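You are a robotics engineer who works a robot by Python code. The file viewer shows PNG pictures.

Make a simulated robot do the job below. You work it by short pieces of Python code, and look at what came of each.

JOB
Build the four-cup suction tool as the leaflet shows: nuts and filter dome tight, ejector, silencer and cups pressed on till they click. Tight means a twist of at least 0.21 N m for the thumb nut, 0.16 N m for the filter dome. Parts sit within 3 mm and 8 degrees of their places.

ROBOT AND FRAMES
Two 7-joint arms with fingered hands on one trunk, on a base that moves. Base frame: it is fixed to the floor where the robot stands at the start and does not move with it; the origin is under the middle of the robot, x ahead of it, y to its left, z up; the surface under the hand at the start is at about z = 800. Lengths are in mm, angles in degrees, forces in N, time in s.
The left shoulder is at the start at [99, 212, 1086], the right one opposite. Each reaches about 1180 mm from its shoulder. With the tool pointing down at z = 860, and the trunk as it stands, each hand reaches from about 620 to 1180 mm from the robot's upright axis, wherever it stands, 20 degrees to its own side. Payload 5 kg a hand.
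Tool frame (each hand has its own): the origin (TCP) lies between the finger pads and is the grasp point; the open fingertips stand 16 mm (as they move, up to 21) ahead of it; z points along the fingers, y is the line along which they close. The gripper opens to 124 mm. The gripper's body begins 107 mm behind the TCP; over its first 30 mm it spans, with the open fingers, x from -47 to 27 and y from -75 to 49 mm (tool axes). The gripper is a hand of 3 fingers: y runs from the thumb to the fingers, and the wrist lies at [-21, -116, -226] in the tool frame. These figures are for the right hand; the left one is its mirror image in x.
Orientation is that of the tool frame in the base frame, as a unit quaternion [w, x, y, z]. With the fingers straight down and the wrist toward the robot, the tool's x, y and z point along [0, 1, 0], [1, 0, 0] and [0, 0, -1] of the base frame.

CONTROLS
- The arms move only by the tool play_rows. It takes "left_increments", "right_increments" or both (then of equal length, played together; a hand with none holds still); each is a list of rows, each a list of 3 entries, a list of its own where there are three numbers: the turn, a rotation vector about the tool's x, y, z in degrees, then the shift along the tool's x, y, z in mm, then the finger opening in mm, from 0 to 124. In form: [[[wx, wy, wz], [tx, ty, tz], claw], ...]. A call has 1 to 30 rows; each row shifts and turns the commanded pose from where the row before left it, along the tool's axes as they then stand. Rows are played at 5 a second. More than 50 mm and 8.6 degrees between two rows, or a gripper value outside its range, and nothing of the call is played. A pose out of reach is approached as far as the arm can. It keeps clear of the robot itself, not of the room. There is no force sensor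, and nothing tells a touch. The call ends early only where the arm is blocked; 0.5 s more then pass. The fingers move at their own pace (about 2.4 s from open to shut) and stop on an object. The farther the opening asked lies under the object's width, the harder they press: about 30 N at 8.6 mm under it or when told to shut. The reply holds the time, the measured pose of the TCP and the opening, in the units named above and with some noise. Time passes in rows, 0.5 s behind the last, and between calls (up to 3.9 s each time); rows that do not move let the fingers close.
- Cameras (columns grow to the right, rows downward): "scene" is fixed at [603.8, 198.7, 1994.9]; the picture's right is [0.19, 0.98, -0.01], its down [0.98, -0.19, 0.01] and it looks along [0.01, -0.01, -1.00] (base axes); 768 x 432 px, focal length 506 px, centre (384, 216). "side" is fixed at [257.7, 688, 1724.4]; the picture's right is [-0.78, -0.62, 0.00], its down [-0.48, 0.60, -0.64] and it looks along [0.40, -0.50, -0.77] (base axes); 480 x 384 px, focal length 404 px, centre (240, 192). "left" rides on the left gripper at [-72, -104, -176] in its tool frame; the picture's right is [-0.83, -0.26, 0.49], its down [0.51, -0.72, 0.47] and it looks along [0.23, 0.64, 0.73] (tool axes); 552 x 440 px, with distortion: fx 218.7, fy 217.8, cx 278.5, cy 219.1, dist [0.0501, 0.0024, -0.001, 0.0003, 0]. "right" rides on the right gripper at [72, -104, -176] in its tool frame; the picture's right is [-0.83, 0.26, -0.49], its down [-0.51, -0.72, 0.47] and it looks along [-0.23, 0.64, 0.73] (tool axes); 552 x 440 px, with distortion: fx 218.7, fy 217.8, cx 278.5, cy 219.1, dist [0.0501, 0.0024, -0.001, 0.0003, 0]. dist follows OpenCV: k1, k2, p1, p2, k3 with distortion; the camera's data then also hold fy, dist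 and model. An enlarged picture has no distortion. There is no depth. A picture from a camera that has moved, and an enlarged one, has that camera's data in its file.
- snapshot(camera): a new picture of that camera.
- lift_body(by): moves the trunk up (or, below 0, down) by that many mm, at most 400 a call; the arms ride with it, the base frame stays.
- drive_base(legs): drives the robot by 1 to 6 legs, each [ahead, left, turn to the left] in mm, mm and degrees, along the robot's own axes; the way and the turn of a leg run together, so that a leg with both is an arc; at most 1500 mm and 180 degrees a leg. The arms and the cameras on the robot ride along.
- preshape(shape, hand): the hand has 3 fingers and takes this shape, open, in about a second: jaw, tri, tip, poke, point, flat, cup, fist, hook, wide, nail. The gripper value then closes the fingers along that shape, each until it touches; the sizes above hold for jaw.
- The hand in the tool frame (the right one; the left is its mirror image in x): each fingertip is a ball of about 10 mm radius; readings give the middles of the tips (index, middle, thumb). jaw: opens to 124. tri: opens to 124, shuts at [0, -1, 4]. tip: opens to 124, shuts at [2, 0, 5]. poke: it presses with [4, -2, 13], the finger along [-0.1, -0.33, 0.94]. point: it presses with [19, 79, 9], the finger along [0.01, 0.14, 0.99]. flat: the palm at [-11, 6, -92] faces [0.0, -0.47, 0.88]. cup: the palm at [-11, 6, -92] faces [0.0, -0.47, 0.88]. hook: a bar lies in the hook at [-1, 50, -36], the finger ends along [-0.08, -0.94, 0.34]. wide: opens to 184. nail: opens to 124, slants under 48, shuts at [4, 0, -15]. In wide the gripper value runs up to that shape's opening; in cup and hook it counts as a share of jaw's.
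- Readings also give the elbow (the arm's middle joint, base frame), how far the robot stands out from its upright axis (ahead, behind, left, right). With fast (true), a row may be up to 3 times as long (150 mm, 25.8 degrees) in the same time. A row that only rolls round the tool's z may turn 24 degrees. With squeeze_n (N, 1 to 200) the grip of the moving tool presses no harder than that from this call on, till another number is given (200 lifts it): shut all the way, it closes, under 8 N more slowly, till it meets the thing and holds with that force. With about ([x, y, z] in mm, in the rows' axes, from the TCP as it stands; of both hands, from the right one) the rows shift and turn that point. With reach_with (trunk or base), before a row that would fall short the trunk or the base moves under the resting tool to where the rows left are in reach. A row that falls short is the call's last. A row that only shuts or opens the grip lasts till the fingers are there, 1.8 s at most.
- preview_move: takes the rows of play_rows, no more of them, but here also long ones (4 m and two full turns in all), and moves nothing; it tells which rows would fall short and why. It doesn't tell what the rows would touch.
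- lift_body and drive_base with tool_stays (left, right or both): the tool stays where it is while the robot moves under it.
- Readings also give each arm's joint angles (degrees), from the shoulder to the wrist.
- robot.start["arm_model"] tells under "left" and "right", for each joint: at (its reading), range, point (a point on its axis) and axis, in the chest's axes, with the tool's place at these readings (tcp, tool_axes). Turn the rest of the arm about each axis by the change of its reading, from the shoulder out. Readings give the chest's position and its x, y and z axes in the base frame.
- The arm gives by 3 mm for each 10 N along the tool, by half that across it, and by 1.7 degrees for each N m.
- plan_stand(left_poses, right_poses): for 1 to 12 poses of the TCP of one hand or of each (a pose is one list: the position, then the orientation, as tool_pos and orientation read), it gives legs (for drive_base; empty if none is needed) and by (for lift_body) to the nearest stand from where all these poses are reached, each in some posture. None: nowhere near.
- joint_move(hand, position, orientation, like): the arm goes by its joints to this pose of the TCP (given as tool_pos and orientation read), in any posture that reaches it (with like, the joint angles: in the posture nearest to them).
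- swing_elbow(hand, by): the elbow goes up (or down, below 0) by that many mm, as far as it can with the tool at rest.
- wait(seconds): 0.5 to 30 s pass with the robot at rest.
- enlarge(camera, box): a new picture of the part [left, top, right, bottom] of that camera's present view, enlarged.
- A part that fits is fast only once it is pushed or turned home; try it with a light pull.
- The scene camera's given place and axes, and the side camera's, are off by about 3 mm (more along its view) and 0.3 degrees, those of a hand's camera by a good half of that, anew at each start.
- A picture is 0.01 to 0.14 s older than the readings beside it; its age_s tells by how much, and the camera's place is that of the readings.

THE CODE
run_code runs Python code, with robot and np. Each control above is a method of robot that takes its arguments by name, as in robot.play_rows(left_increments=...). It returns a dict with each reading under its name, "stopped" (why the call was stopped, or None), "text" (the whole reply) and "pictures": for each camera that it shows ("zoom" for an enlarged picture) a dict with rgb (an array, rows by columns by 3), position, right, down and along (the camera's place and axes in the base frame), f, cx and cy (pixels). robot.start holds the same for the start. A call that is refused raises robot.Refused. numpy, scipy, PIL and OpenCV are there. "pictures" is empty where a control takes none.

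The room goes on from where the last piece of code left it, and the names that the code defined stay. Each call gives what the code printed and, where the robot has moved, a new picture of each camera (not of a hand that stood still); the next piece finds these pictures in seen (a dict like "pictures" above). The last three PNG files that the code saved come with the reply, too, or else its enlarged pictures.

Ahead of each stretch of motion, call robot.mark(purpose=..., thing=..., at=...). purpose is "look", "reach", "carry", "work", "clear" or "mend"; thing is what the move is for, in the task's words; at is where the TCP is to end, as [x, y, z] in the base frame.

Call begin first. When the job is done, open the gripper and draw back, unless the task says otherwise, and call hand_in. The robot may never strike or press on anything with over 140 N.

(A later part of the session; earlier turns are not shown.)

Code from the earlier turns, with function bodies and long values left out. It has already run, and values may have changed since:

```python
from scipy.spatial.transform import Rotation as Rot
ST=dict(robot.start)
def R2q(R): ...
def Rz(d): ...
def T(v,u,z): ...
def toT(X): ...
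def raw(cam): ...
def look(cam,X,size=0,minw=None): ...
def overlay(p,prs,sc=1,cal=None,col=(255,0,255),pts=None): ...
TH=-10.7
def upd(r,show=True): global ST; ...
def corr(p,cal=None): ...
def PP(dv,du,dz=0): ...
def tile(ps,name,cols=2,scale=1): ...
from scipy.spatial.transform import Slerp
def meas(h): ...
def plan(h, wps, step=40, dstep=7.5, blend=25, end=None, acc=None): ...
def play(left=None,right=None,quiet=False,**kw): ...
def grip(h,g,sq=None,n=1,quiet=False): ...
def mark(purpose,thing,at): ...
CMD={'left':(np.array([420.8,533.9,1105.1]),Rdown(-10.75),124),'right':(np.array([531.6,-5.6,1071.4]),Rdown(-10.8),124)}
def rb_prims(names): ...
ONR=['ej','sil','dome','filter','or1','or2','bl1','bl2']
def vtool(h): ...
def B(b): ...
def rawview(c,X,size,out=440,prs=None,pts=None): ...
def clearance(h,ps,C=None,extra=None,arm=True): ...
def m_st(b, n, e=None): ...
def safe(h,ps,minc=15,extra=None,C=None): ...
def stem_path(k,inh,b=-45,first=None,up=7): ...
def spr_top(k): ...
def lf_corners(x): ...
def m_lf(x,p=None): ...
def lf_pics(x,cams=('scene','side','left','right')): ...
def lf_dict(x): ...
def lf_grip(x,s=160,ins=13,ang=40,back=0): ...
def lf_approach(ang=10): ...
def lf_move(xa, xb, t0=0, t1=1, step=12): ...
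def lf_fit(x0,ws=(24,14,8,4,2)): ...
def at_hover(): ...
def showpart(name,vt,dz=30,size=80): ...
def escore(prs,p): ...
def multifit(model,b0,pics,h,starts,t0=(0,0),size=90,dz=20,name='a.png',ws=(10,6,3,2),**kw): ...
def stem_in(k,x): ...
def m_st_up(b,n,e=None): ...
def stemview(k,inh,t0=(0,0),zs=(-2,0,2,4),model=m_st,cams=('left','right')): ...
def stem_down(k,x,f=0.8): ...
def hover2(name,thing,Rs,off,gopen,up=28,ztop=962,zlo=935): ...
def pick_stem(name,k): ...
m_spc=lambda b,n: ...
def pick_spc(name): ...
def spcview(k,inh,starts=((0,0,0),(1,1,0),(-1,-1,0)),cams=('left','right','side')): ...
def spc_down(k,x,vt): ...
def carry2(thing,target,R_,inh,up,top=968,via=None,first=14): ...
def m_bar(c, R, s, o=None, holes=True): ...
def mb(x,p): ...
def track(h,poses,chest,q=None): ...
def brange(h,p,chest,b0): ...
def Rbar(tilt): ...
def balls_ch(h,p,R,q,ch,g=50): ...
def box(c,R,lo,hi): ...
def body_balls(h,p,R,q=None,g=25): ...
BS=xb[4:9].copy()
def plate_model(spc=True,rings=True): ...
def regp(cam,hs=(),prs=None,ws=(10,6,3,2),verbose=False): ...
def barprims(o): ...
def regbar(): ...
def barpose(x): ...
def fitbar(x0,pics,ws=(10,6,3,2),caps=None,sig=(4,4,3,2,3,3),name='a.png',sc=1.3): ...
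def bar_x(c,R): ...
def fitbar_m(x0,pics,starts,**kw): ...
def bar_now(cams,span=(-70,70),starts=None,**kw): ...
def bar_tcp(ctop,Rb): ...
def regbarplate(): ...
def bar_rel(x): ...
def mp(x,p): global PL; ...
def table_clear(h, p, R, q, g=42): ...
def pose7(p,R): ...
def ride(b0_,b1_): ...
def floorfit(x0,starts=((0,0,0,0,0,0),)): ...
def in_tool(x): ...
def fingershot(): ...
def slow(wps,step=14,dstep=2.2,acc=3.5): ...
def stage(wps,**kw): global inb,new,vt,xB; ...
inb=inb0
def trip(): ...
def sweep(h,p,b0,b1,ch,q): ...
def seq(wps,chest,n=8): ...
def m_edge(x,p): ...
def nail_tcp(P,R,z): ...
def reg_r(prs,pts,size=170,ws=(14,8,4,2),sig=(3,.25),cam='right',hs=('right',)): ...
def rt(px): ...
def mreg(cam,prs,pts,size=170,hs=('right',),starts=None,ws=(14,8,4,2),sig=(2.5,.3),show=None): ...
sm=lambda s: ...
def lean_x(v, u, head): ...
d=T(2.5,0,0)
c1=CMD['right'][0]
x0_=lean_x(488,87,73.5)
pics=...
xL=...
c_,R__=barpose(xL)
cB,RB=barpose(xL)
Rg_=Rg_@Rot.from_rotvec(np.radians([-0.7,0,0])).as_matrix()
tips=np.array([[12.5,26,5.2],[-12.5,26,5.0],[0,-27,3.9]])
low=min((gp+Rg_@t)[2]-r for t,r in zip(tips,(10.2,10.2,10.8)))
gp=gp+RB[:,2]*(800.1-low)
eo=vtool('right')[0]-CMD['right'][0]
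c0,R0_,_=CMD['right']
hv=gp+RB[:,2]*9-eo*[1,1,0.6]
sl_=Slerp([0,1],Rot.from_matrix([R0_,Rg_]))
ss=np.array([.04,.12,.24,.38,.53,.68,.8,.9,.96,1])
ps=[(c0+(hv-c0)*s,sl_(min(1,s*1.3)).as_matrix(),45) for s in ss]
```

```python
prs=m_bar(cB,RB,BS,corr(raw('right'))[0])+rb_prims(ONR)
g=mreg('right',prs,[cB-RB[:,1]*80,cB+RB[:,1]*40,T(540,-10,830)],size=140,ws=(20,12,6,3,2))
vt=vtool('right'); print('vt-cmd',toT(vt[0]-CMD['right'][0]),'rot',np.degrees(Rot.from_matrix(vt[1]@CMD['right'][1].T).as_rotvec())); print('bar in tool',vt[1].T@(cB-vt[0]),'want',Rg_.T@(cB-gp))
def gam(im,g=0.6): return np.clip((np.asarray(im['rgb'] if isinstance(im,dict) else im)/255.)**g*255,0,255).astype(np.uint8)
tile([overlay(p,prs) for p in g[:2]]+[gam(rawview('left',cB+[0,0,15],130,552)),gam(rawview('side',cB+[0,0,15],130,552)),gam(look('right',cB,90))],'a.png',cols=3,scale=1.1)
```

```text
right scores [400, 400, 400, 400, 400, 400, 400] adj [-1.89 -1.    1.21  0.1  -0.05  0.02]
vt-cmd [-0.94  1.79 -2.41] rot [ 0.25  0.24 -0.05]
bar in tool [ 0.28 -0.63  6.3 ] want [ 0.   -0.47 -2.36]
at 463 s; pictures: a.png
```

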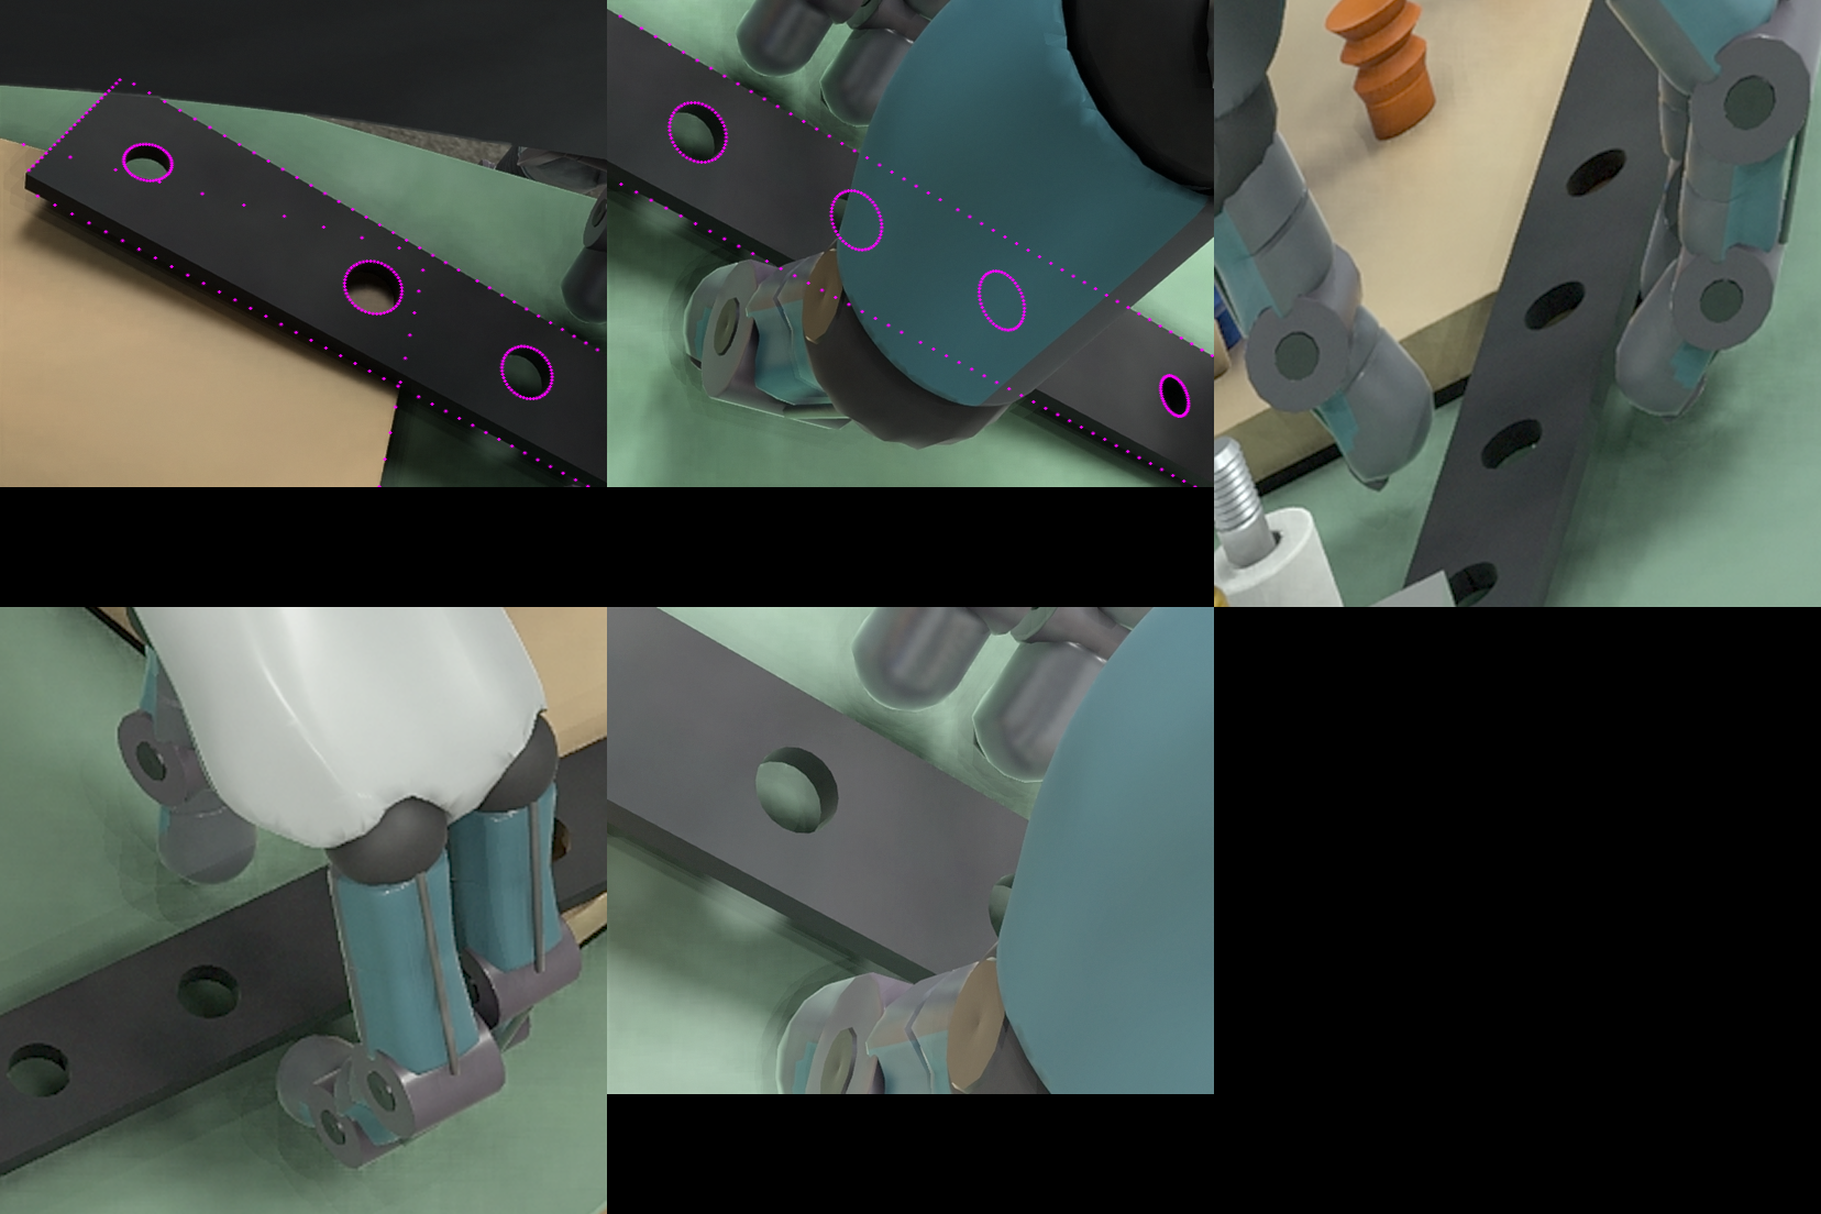

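```python
eo=vt[0]-CMD['right'][0]; c0,R0_,_=CMD['right']; tp=gp-eo-[0,0,0.4]
play(right=[(c0+(tp-c0)*s,R0_,g_) for s,g_ in ((.3,45),(.6,42),(.85,40),(1,40))])
g=mreg('right',prs,[cB-RB[:,1]*80,cB+RB[:,1]*40,T(540,-10,830)],size=140,ws=(20,12,6,3,2))
vt=vtool('right'); print('vt-cmd',toT(vt[0]-CMD['right'][0]),'rot',np.degrees(Rot.from_matrix(vt[1]@CMD['right'][1].T).as_rotvec())); print('bar in tool',vt[1].T@(cB-vt[0]),'want',Rg_.T@(cB-gp))
def depths(x,vt):
    c,R=barpose(x); P=np.array(ST['right_fingertips'])@vt[1].T+vt[0]; L=(P-c)@R; print(' tips in bar frame (x,y,depth under bottom)',np.c_[L[:,:2],-L[:,2]-BS[2]].round(1).tolist(),'z',P[:,2])
depths(xL,vt)
tile([overlay(g[0],prs),gam(rawview('left',cB+[0,0,5],100,552)),gam(look('right',cB,90))],'a.png',cols=3,scale=1.1)
```

```text
right t464.6 pos [496.   -2.4 818.8] yaw 153.7 err [1.44 2.36 0.14] [-0.07  0.33 -0.06] w 41.2 tips [[11.9, 28.8, 5.5], [-12.5, 30.3, 4.5], [0.5, -30.1, 3.0]] q [120, 53, -87, 104, 119, -107, -107]
   right scores [386, 386, 386, 386, 386, 386, 386] adj [-0.65 -2.19  1.5   0.11  0.02  0.06]
vt-cmd [-1.13  1.   -0.99] rot [-0.14  0.37 -0.06]
bar in tool [-0.89 -0.42 -1.43] want [ 0.   -0.47 -2.36]
 tips in bar frame (x,y,depth under bottom) [[-29.3, -12.8, 0.2], [-30.8, 11.6, -0.7], [29.6, -1.4, -1.2]] z [813.36 811.88 814.78]
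at 465 s; pictures: scene, right, side, a.png
```

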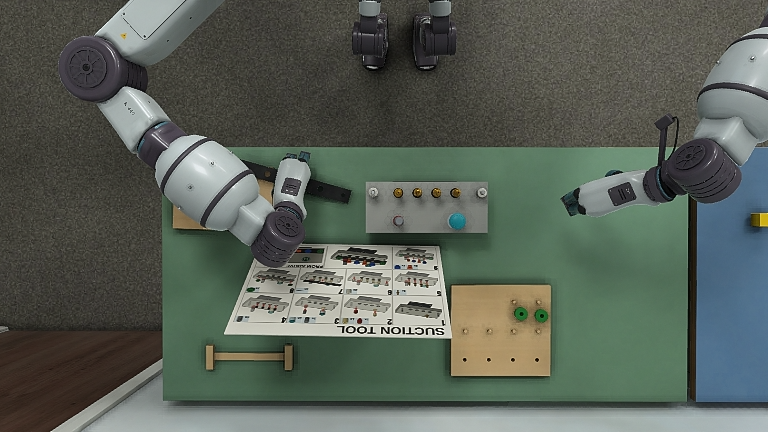

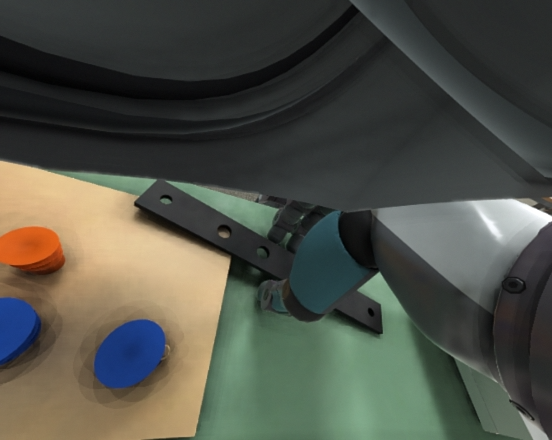

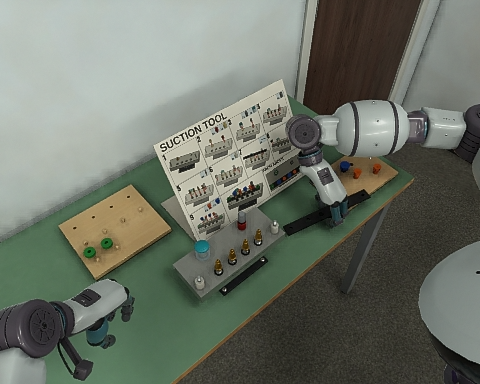

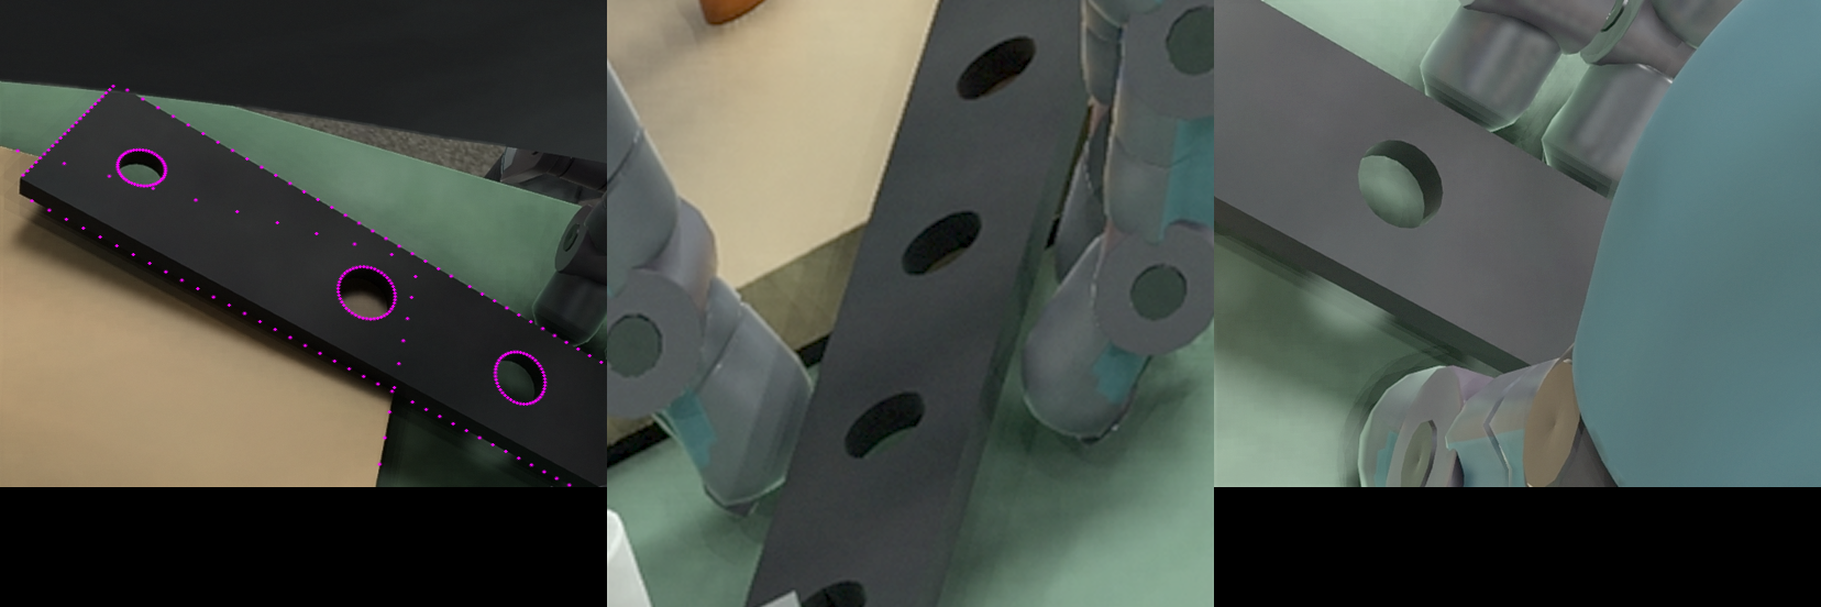

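```python
c0,R0_,_=CMD['right']; piv=np.array([0,30,5.]); R1_=R0_@Rot.from_rotvec(np.radians([-1.0,0,0])).as_matrix()
p1_=c0+R0_@piv-R1_@piv+[0,0,-1.1]+R0_@np.array([-0.7,0,0])
print('thumb dz',(p1_+R1_@np.array([0,-30,3]))[2]-(c0+R0_@np.array([0,-30,3]))[2])
play(right=[((c0+p1_)/2,R1_,40),(p1_,R1_,40)],quiet=True)
grip('right',25.5,sq=11,n=2)
def barfit(c,R,cams,starts=None,ws=(14,8,4,2),span={'scene':(-95,80),'side':(-80,80),'left':(-70,70),'right':(-80,70)},size=150):
    pics=[look(cam,c+R[:,1]*u,size) for cam in cams for u in span[cam]]
    st=starts or [np.zeros(6)]+[np.r_[R@np.array(d,float),0,0,0] for d in ((1.5,0,0),(-1.5,0,0),(0,0,2),(0,0,-2))]+[np.array([0,0,0,0,0,r]) for r in (4,-4.)]
    return fitbar_m(bar_x(c,R),pics,st,ws=ws,sig=(4,4,4,2,4,5))
g=mreg('right',rb_prims(ONR),[T(480,-100,830),T(540,-20,830),T(500,40,818)],size=150,ws=(20,12,6,3,2))
x1_=barfit(cB,RB,['scene','side','right']); vt=vtool('right'); in_tool(x1_); depths(x1_,vt); print(x1_-xL)
```

```text
thumb dz -2.2096912254288554
right t466.5 pos [496.   -1.3 816. ] yaw 153.8 err [ 1.08  2.92 -0.98] [0.31 0.08 0.09] w 31.3 tips [[12.6, 23.8, 4.4], [-11.7, 23.9, 3.9], [1.2, -24.1, 3.7]] q [120, 53, -87, 103, 119, -107, -108]
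   right scores [169, 169, 169, 169, 169, 169, 169] adj [-2.26 -2.5   2.29  0.17 -0.07  0.03]
  scores [886, 886, 886, 886, 886, 885, 800]
bar top centre in tool [ 0.56 -0.17 -3.19] rot [2.42 0.16 0.01] vt-cmd [-0.93  2.14 -1.02]
 tips in bar frame (x,y,depth under bottom) [[-24.3, -12.0, 0.4], [-24.3, 12.3, -0.1], [23.6, -0.6, 1.7]] z [813.12 811.36 812.01]
[-0.4   0.42  0.17  0.14  0.02 -0.47]
at 467 s; pictures: scene, right, side, a.png
```

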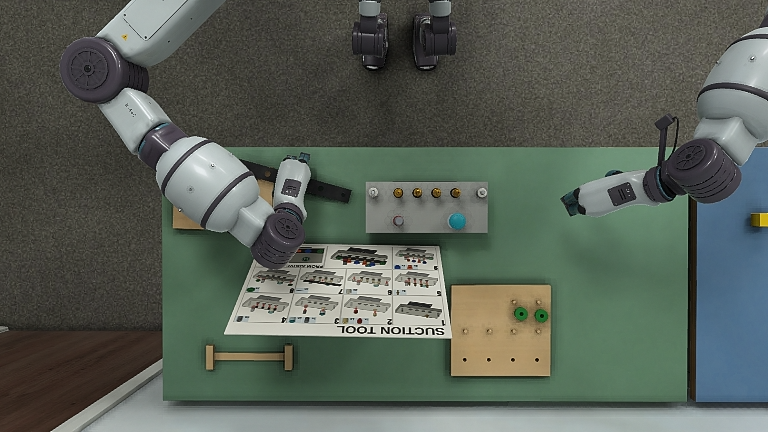

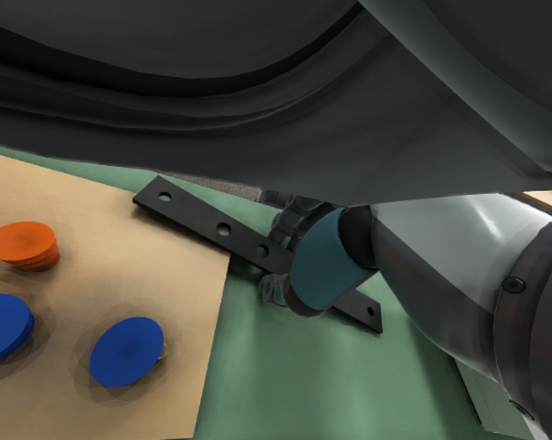

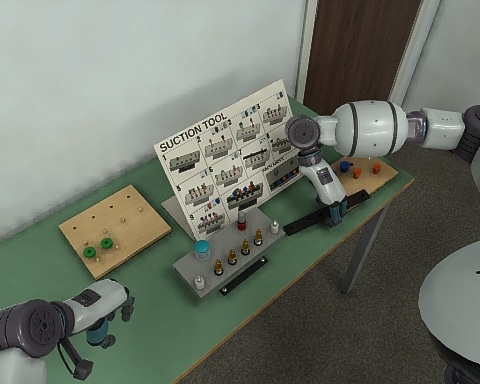

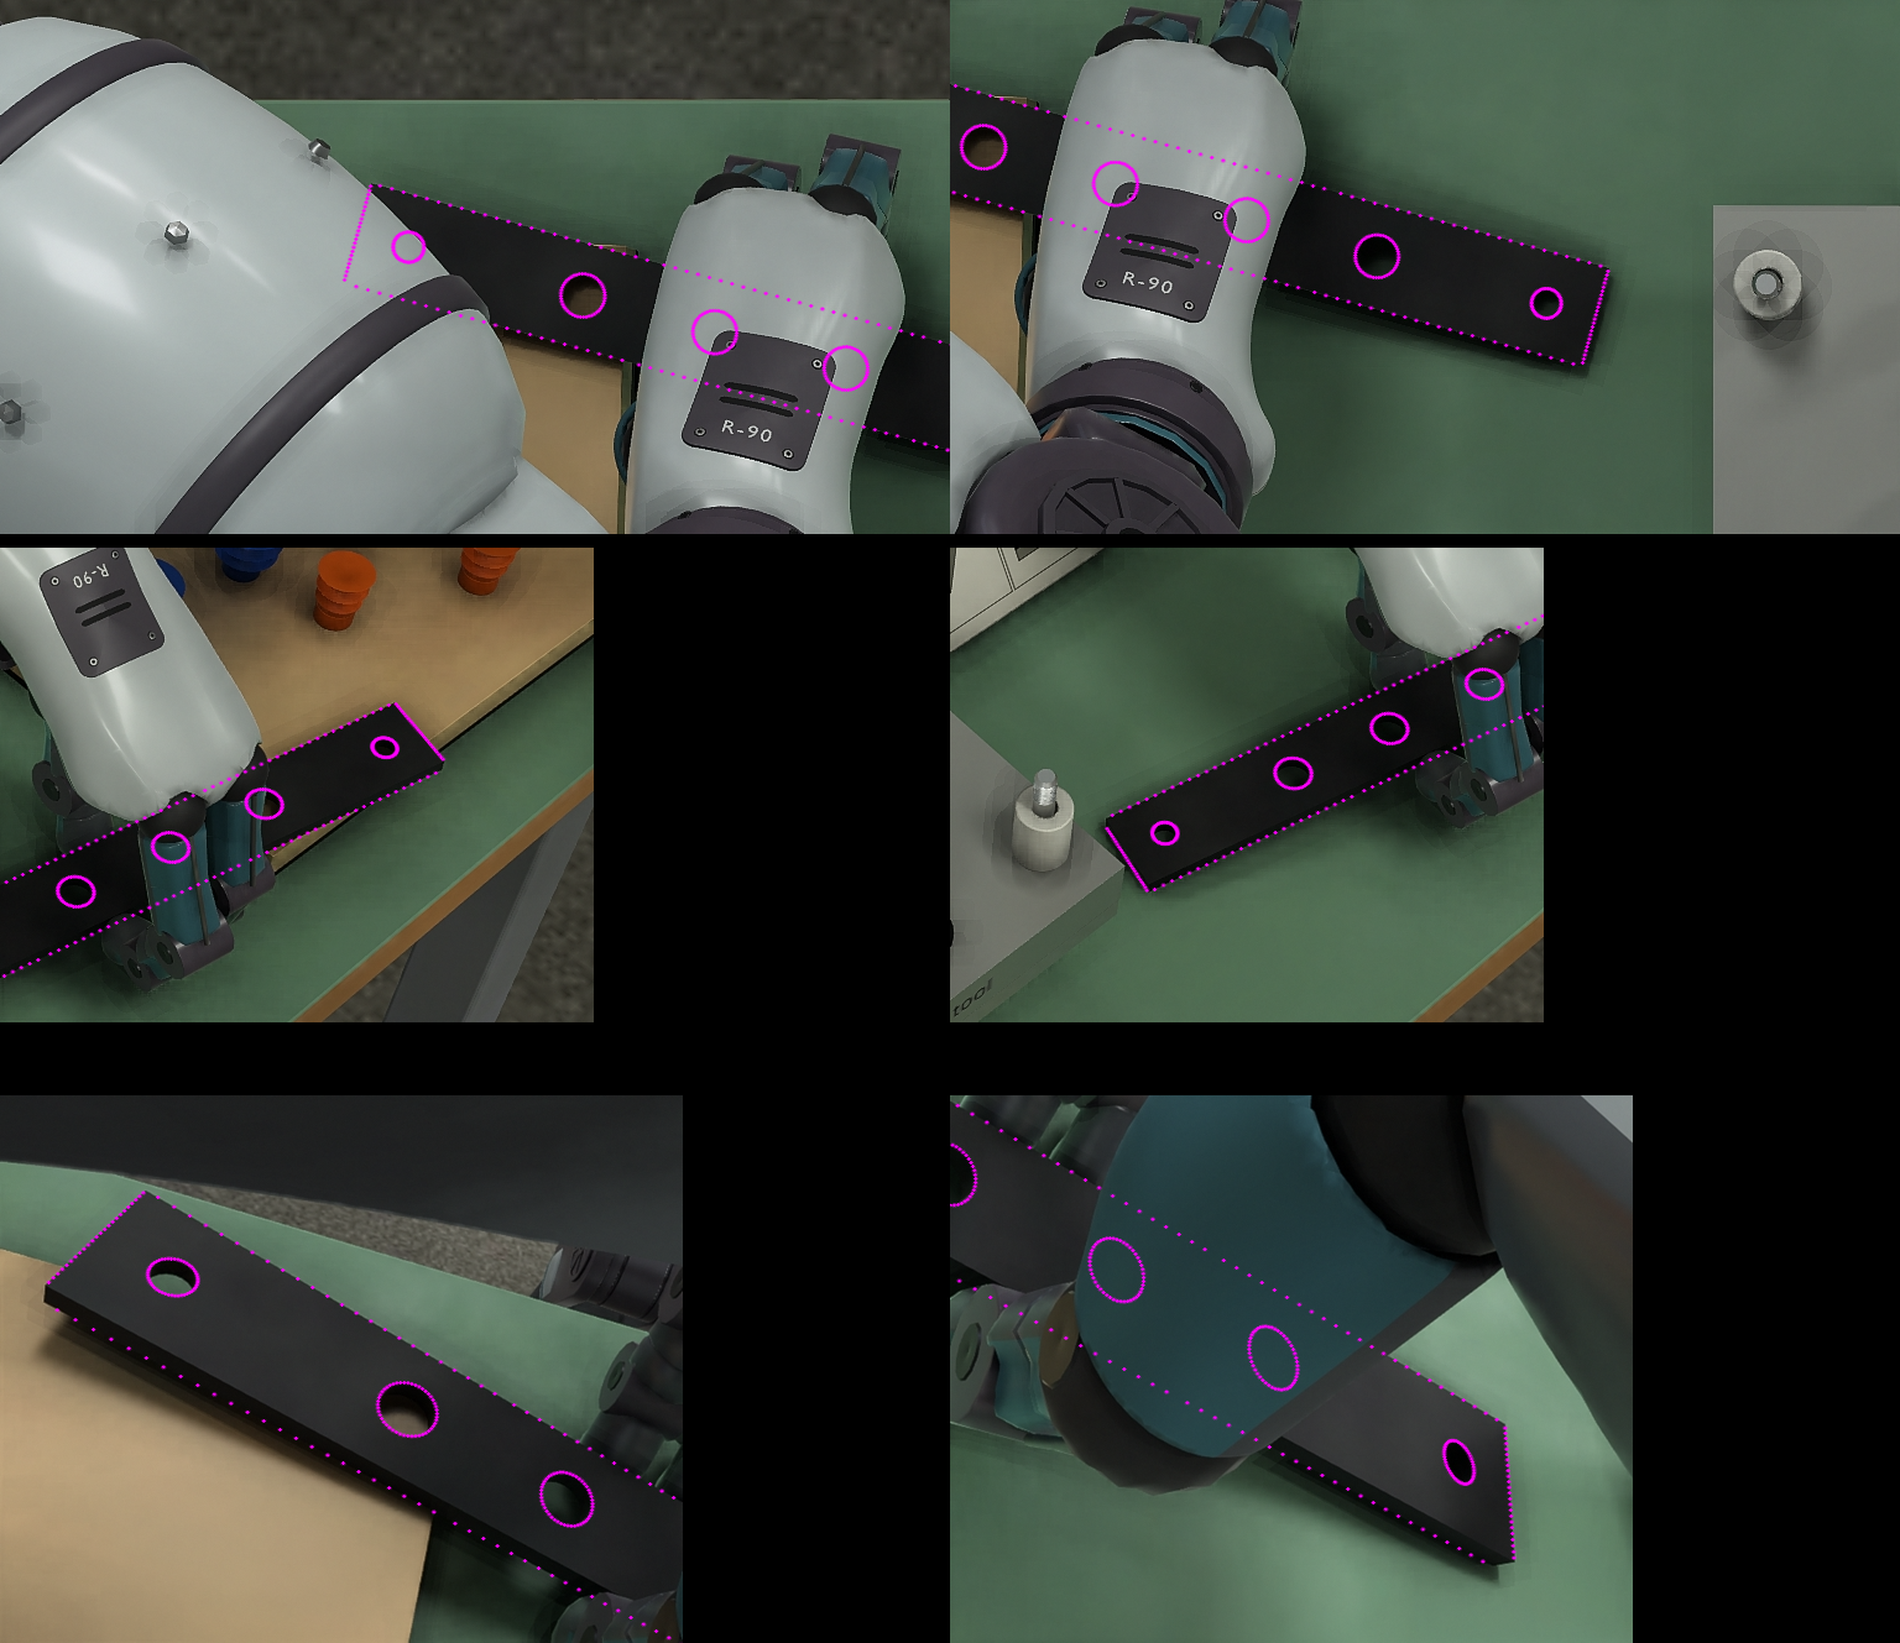

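```python
def set_inb(x,vt):
    global inb
    c,R=barpose(x); inb=(vt[1].T@(c-vt[0]),vt[1].T@R); return inb
set_inb(x1_,vt); inb0=inb; t0_=ST['time']
c1_,Rb1=barpose(x1_); tp,Rt_=bar_tcp(c1_+[0,0,30],Rz(TH-15.4)); c0,R0_,gg=CMD['right']
sl_=Slerp([0,1],Rot.from_matrix([R0_,Rt_]))
ps=[(c0+(tp-c0)*s,sl_(a).as_matrix(),gg) for s,a in ((.06,0),(.18,.05),(.36,.25),(.58,.5),(.78,.75),(.93,.93),(1,1))]
safe('right',ps); mark('carry','black bar',PP(0,0,28)); play(right=ps)
g=mreg('right',rb_prims(ONR),[T(480,-100,830),T(540,-20,830),T(500,40,818)],size=150,ws=(20,12,6,3,2),starts=[np.array([-1.5,-1.5,1.])])
vt=vtool('right'); x2_=barfit(vt[0]+vt[1]@inb[0],vt[1]@inb[1],['scene','side','right']); in_tool(x2_); depths(x2_,vt); print(x2_)
```

```text
n 7 clear (np.float64(69.0), 0, 14) | every row is in reach right fingertips at the last pose, as now bent (base frame): [[469.0, 0.0, 841.0], [479.
right t468.4 pos [496.5   1.2 843. ] yaw 153.9 err [ 2.45  2.96 -3.  ] [-0.22 -0.    0.01] w 29.0 tips [[11.7, 23.9, 4.9], [-11.9, 24.0, 4.7], [1.2, -24.1, 3.7]] q [121, 55, -86, 104, 124, -107, -110]
   right scores [193] adj [-0.81 -0.21  1.61  0.12  0.03 -0.07]
  scores [947, 946, 946, 946, 946, 946, 945]
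bar top centre in tool [ 0.42 -0.39 -2.62] rot [3.91 1.22 0.21] vt-cmd [-0.36  1.62 -2.35]
 tips in bar frame (x,y,depth under bottom) [[-24.7, -11.2, -0.1], [-24.9, 12.4, -0.8], [23.2, -0.5, 1.8]] z [839.82 839.94 838.93]
[493.96  -0.73 846.25 -15.5   -1.43  -1.46]
at 468 s; pictures: scene, right, side, a.png
```

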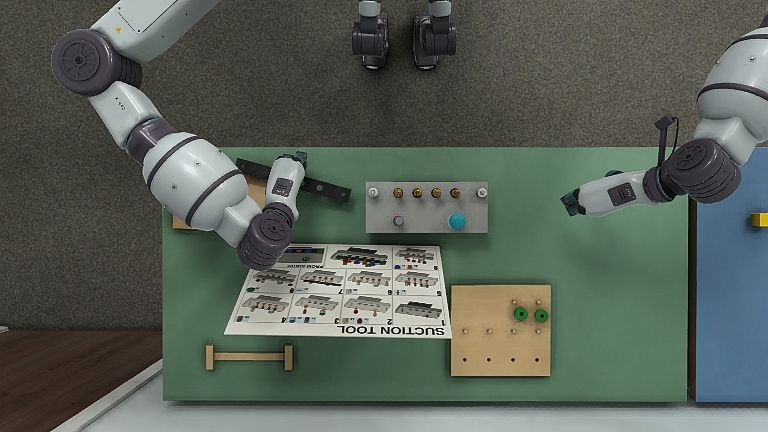

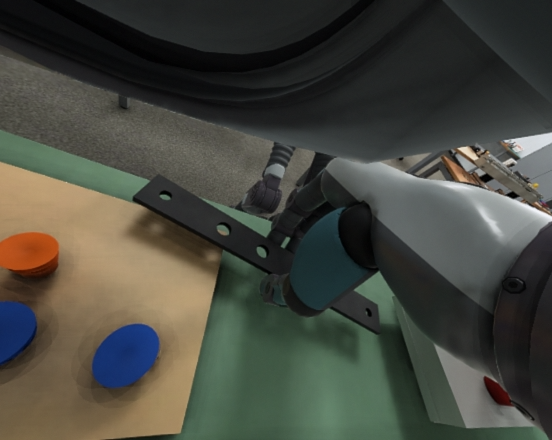

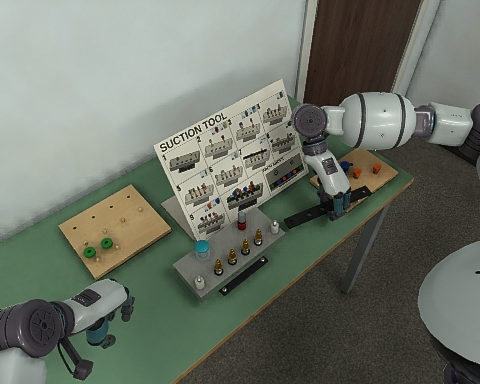

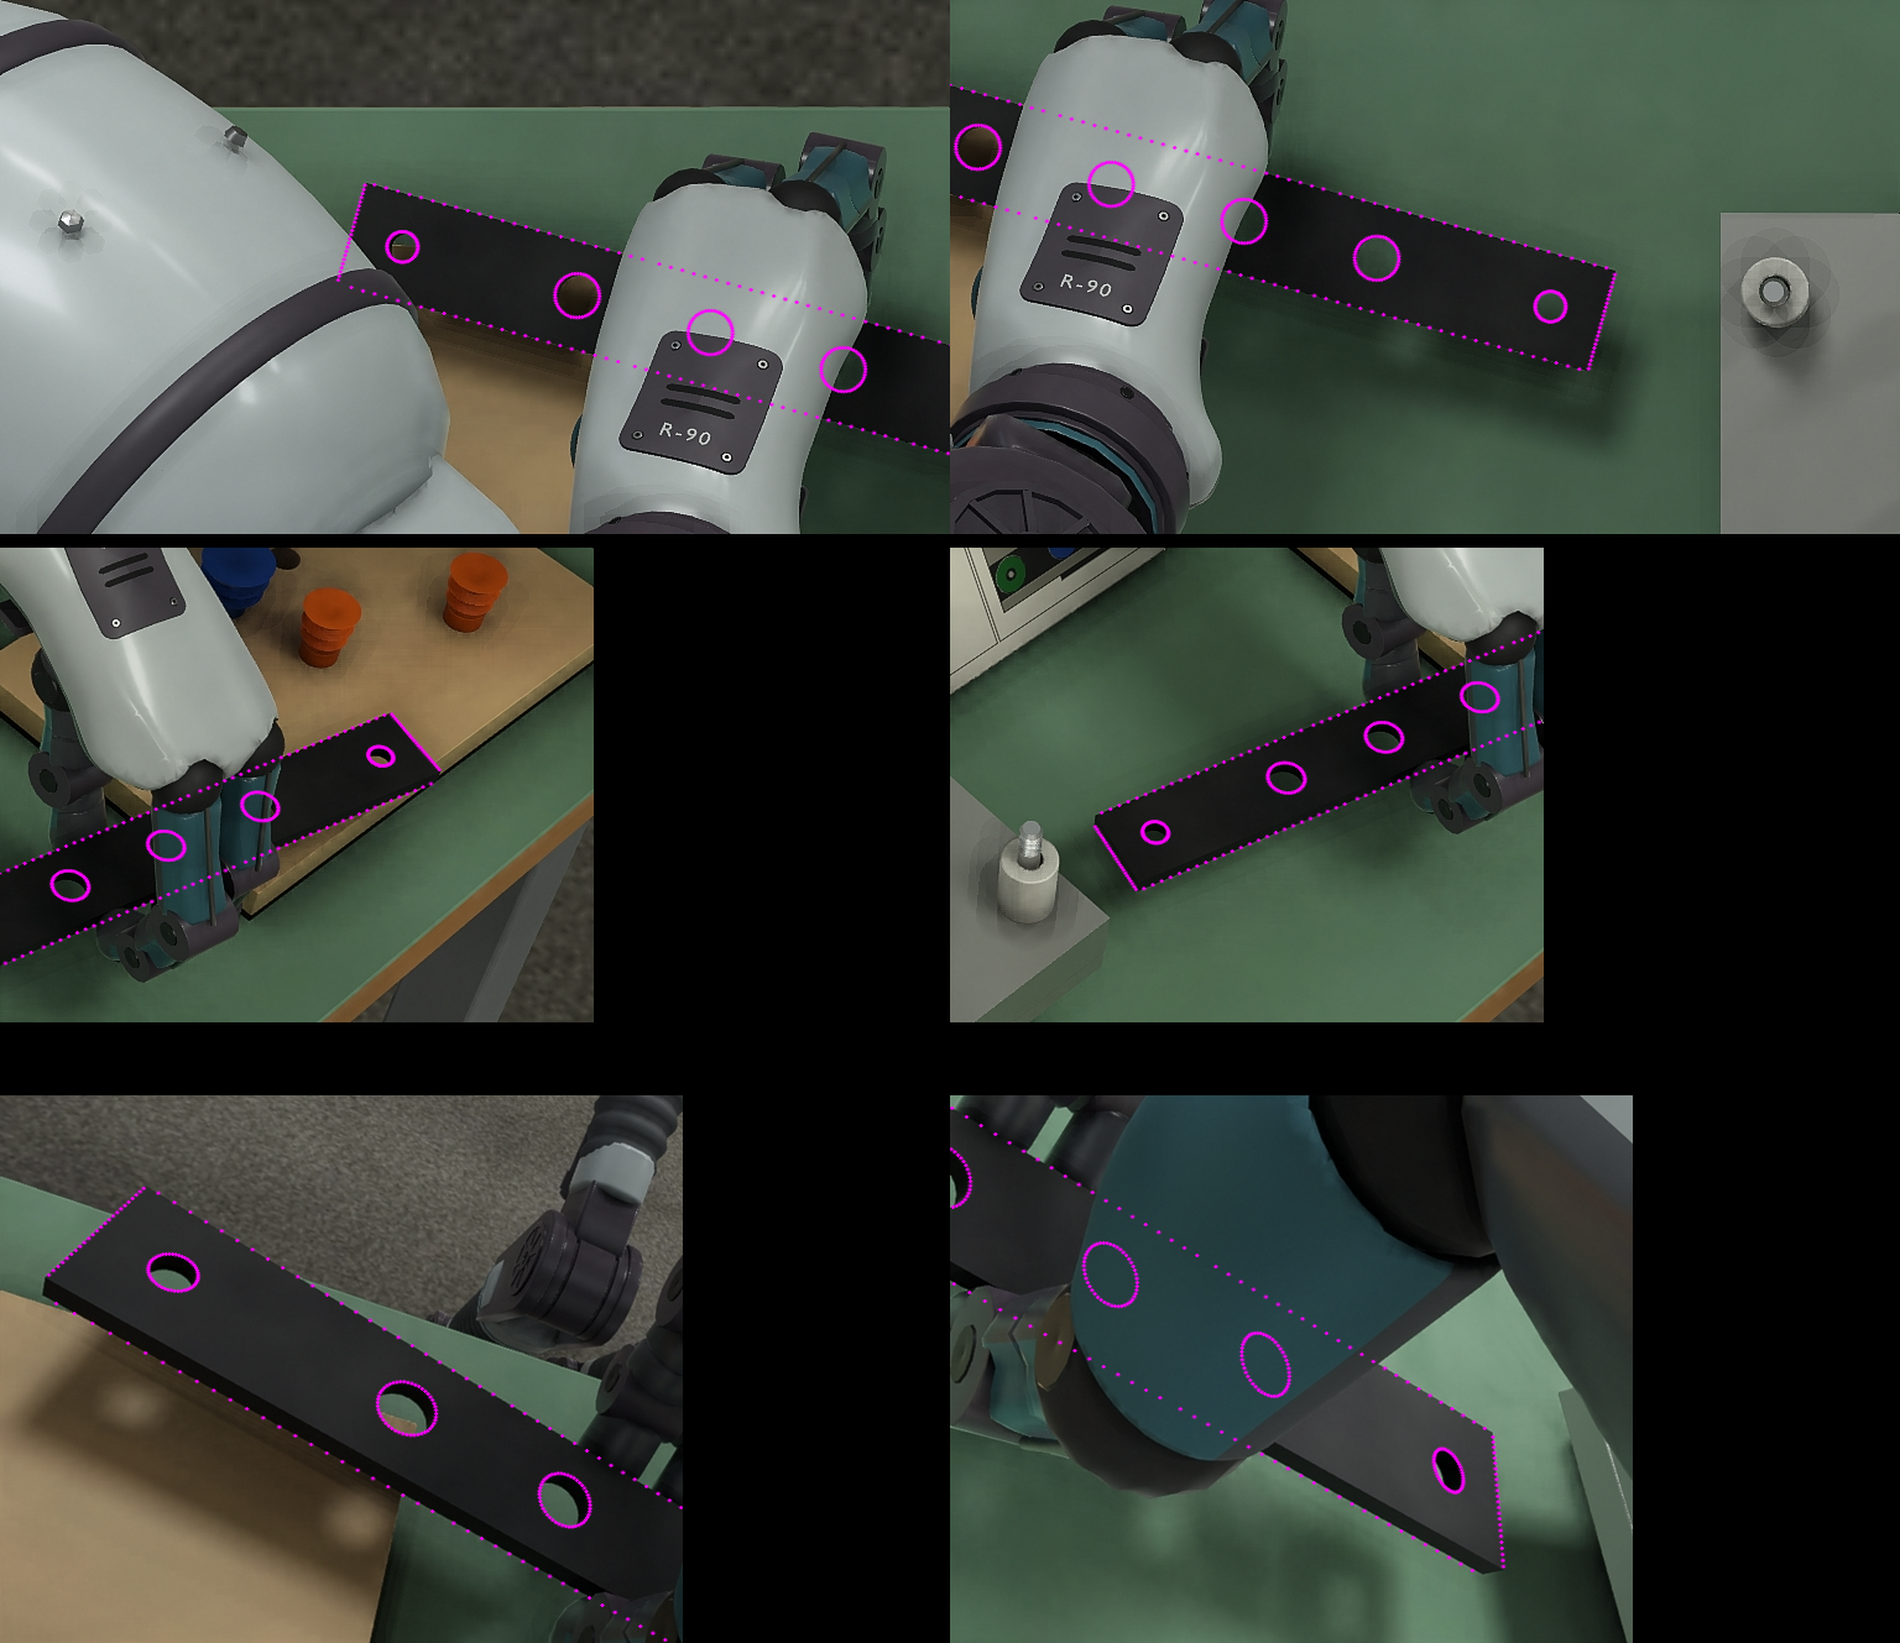

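```python
set_inb(x2_,vt); inb1=inb; c2_,Rb2=barpose(x2_); eo=vt[0]-CMD['right'][0]; gg=CMD['right'][2]
def bt(v,u,zb,yaw):
    p,R=bar_tcp(T(v,u,zb+6.15),Rz(TH+yaw)); return (p-eo,R,gg)
pc_=toT(PP(0,0)); print(pc_)
wps=[bt(487,92,900,-12),bt(495,135,948,-8),bt(pc_[0],pc_[1]-25,948,0),bt(pc_[0],pc_[1],934,0)]
ps=plan('right',wps,step=24,dstep=2.5,blend=40,acc=6,end=3)
for p,R,g_ in ps:
    c=p+eo+R@inb[0]; Rb=R@inb[1]; print(toT(c).round(),toT(c+Rb@np.array([0,134,-6])).round(),end=' | ')
tr=track('right',[(p,R) for p,R,_ in ps],None); print(); print(tr[-1][0].round(),min(t[2] for t in tr),max(t[1] for t in tr))
safe('right',ps)
```

```text
[515.   392.95 870.  ]
[486.  91. 855.] [521. 220. 847.] | [486.  91. 869.] [519. 221. 862.] | [487.  92. 889.] [517. 223. 883.] | [488. 100. 911.] [515. 231. 905.] | [491. 113. 930.] [514. 245. 924.] | [494. 131. 945.] [514. 263. 939.] | [496. 153. 953.] [514. 285. 947.] | [499. 176. 954.] [514. 309. 948.] | [501. 199. 954.] [514. 333. 948.] | [503. 223. 954.] [514. 356. 948.] | [505. 246. 954.] [514. 380. 948.] | [507. 269. 954.] [514. 403. 948.] | [509. 293. 954.] [515. 426. 948.] | [511. 316. 954.] [515. 450. 948.] | [513. 339. 954.] [515. 473. 948.] | [514. 362. 954.] [515. 496. 948.] | [515. 378. 949.] [515. 512. 943.] | [515. 388. 943.] [515. 522. 937.] | [515. 393. 940.] [515. 527. 934.] | 
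[ 129.   20.  -85.   89.  133. -108. -103.] 1.0 0.1592094097273706
  n 19 clear (np.float64(84.3), 0, 14) | every row is in reach right fingertips at the last pose, as now bent (base frame): [[554.0, 284.0, 934.0], [55
at 468 s; pictures: scene, side
```

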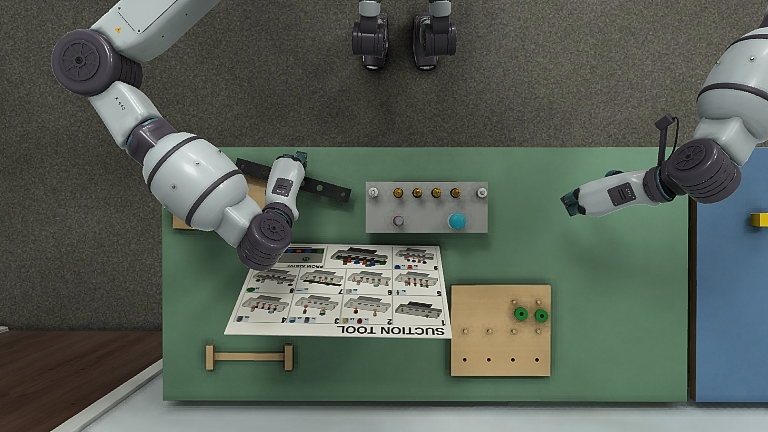

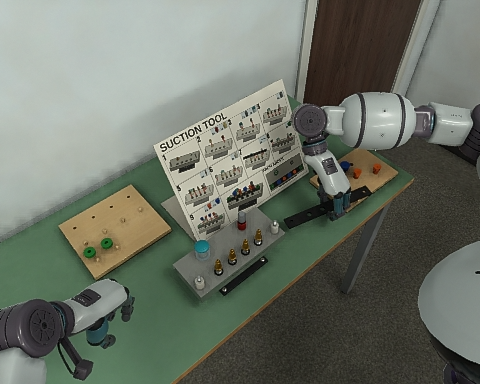

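```python
c0,R0_,_=CMD['right']
ps2=[(c0+(ps[0][0]-c0)*0.35,R0_,gg)]+ps
play(right=ps2)
def plate_prs(): return plate_model()
def bar_over(cams=('scene','side','left','right'),regr=True,pred=None):
    for cam in cams:
        if cam=='left' and 'LREG' in globals() and LREG==corr(raw('left'))[0].round(0).tolist(): continue
        if cam=='left': mreg('left',plate_model(),[PP(25,-65),PP(25,65)],size=200,hs=('right','left'),ws=(20,12,6,3,2))
    vt=vtool('right'); c,R=pred or (vt[0]+vt[1]@inb[0],vt[1]@inb[1])
    x=barfit(c,R,[k for k in cams if k!='right'],ws=(18,10,6,3,2)); bar_rel(x); return x
x3_=bar_over(('scene','side','left')); in_tool(x3_); depths(x3_,vtool('right'))
```

```text
right t472.8 pos [581.  289.7 938. ] yaw 169.6 err [ 2.11  0.25 -1.93] [-0.04  0.04  0.02] w 28.8 tips [[12.2, 23.0, 4.7], [-13.5, 23.2, 4.3], [0.9, -25.1, 3.3]] q [131, 20, -87, 88, 134, -106, -105]
   left scores [252, 252, 252, 252, 252, 252, 250] adj [ 1.23 -1.45  0.96 -0.04 -0.02  0.05]
  scores [1095, 1095, 1095, 1095, 1095, 1094, 1093]
bar-plate [ 0.4  -1.27 70.73] yaw/pitch/roll [-0.51  1.92  1.41]
[[ 1.36 -1.14 68.7 ]
 [ 0.84 -1.11 66.85]
 [-0.34 -1.03 62.62]
 [-0.85 -1.   60.78]]
bar top centre in tool [ 2.    1.68 -1.78] rot [ 2.57 -0.91  0.59] vt-cmd [ 2.16  1.45 -1.05]
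 tips in bar frame (x,y,depth under bottom) [[-21.5, -10.5, -0.8], [-21.9, 15.2, -0.8], [26.5, 1.3, 0.1]] z [935.56 936.44 933.84]
at 473 s; pictures: scene, right, side, a.png
```

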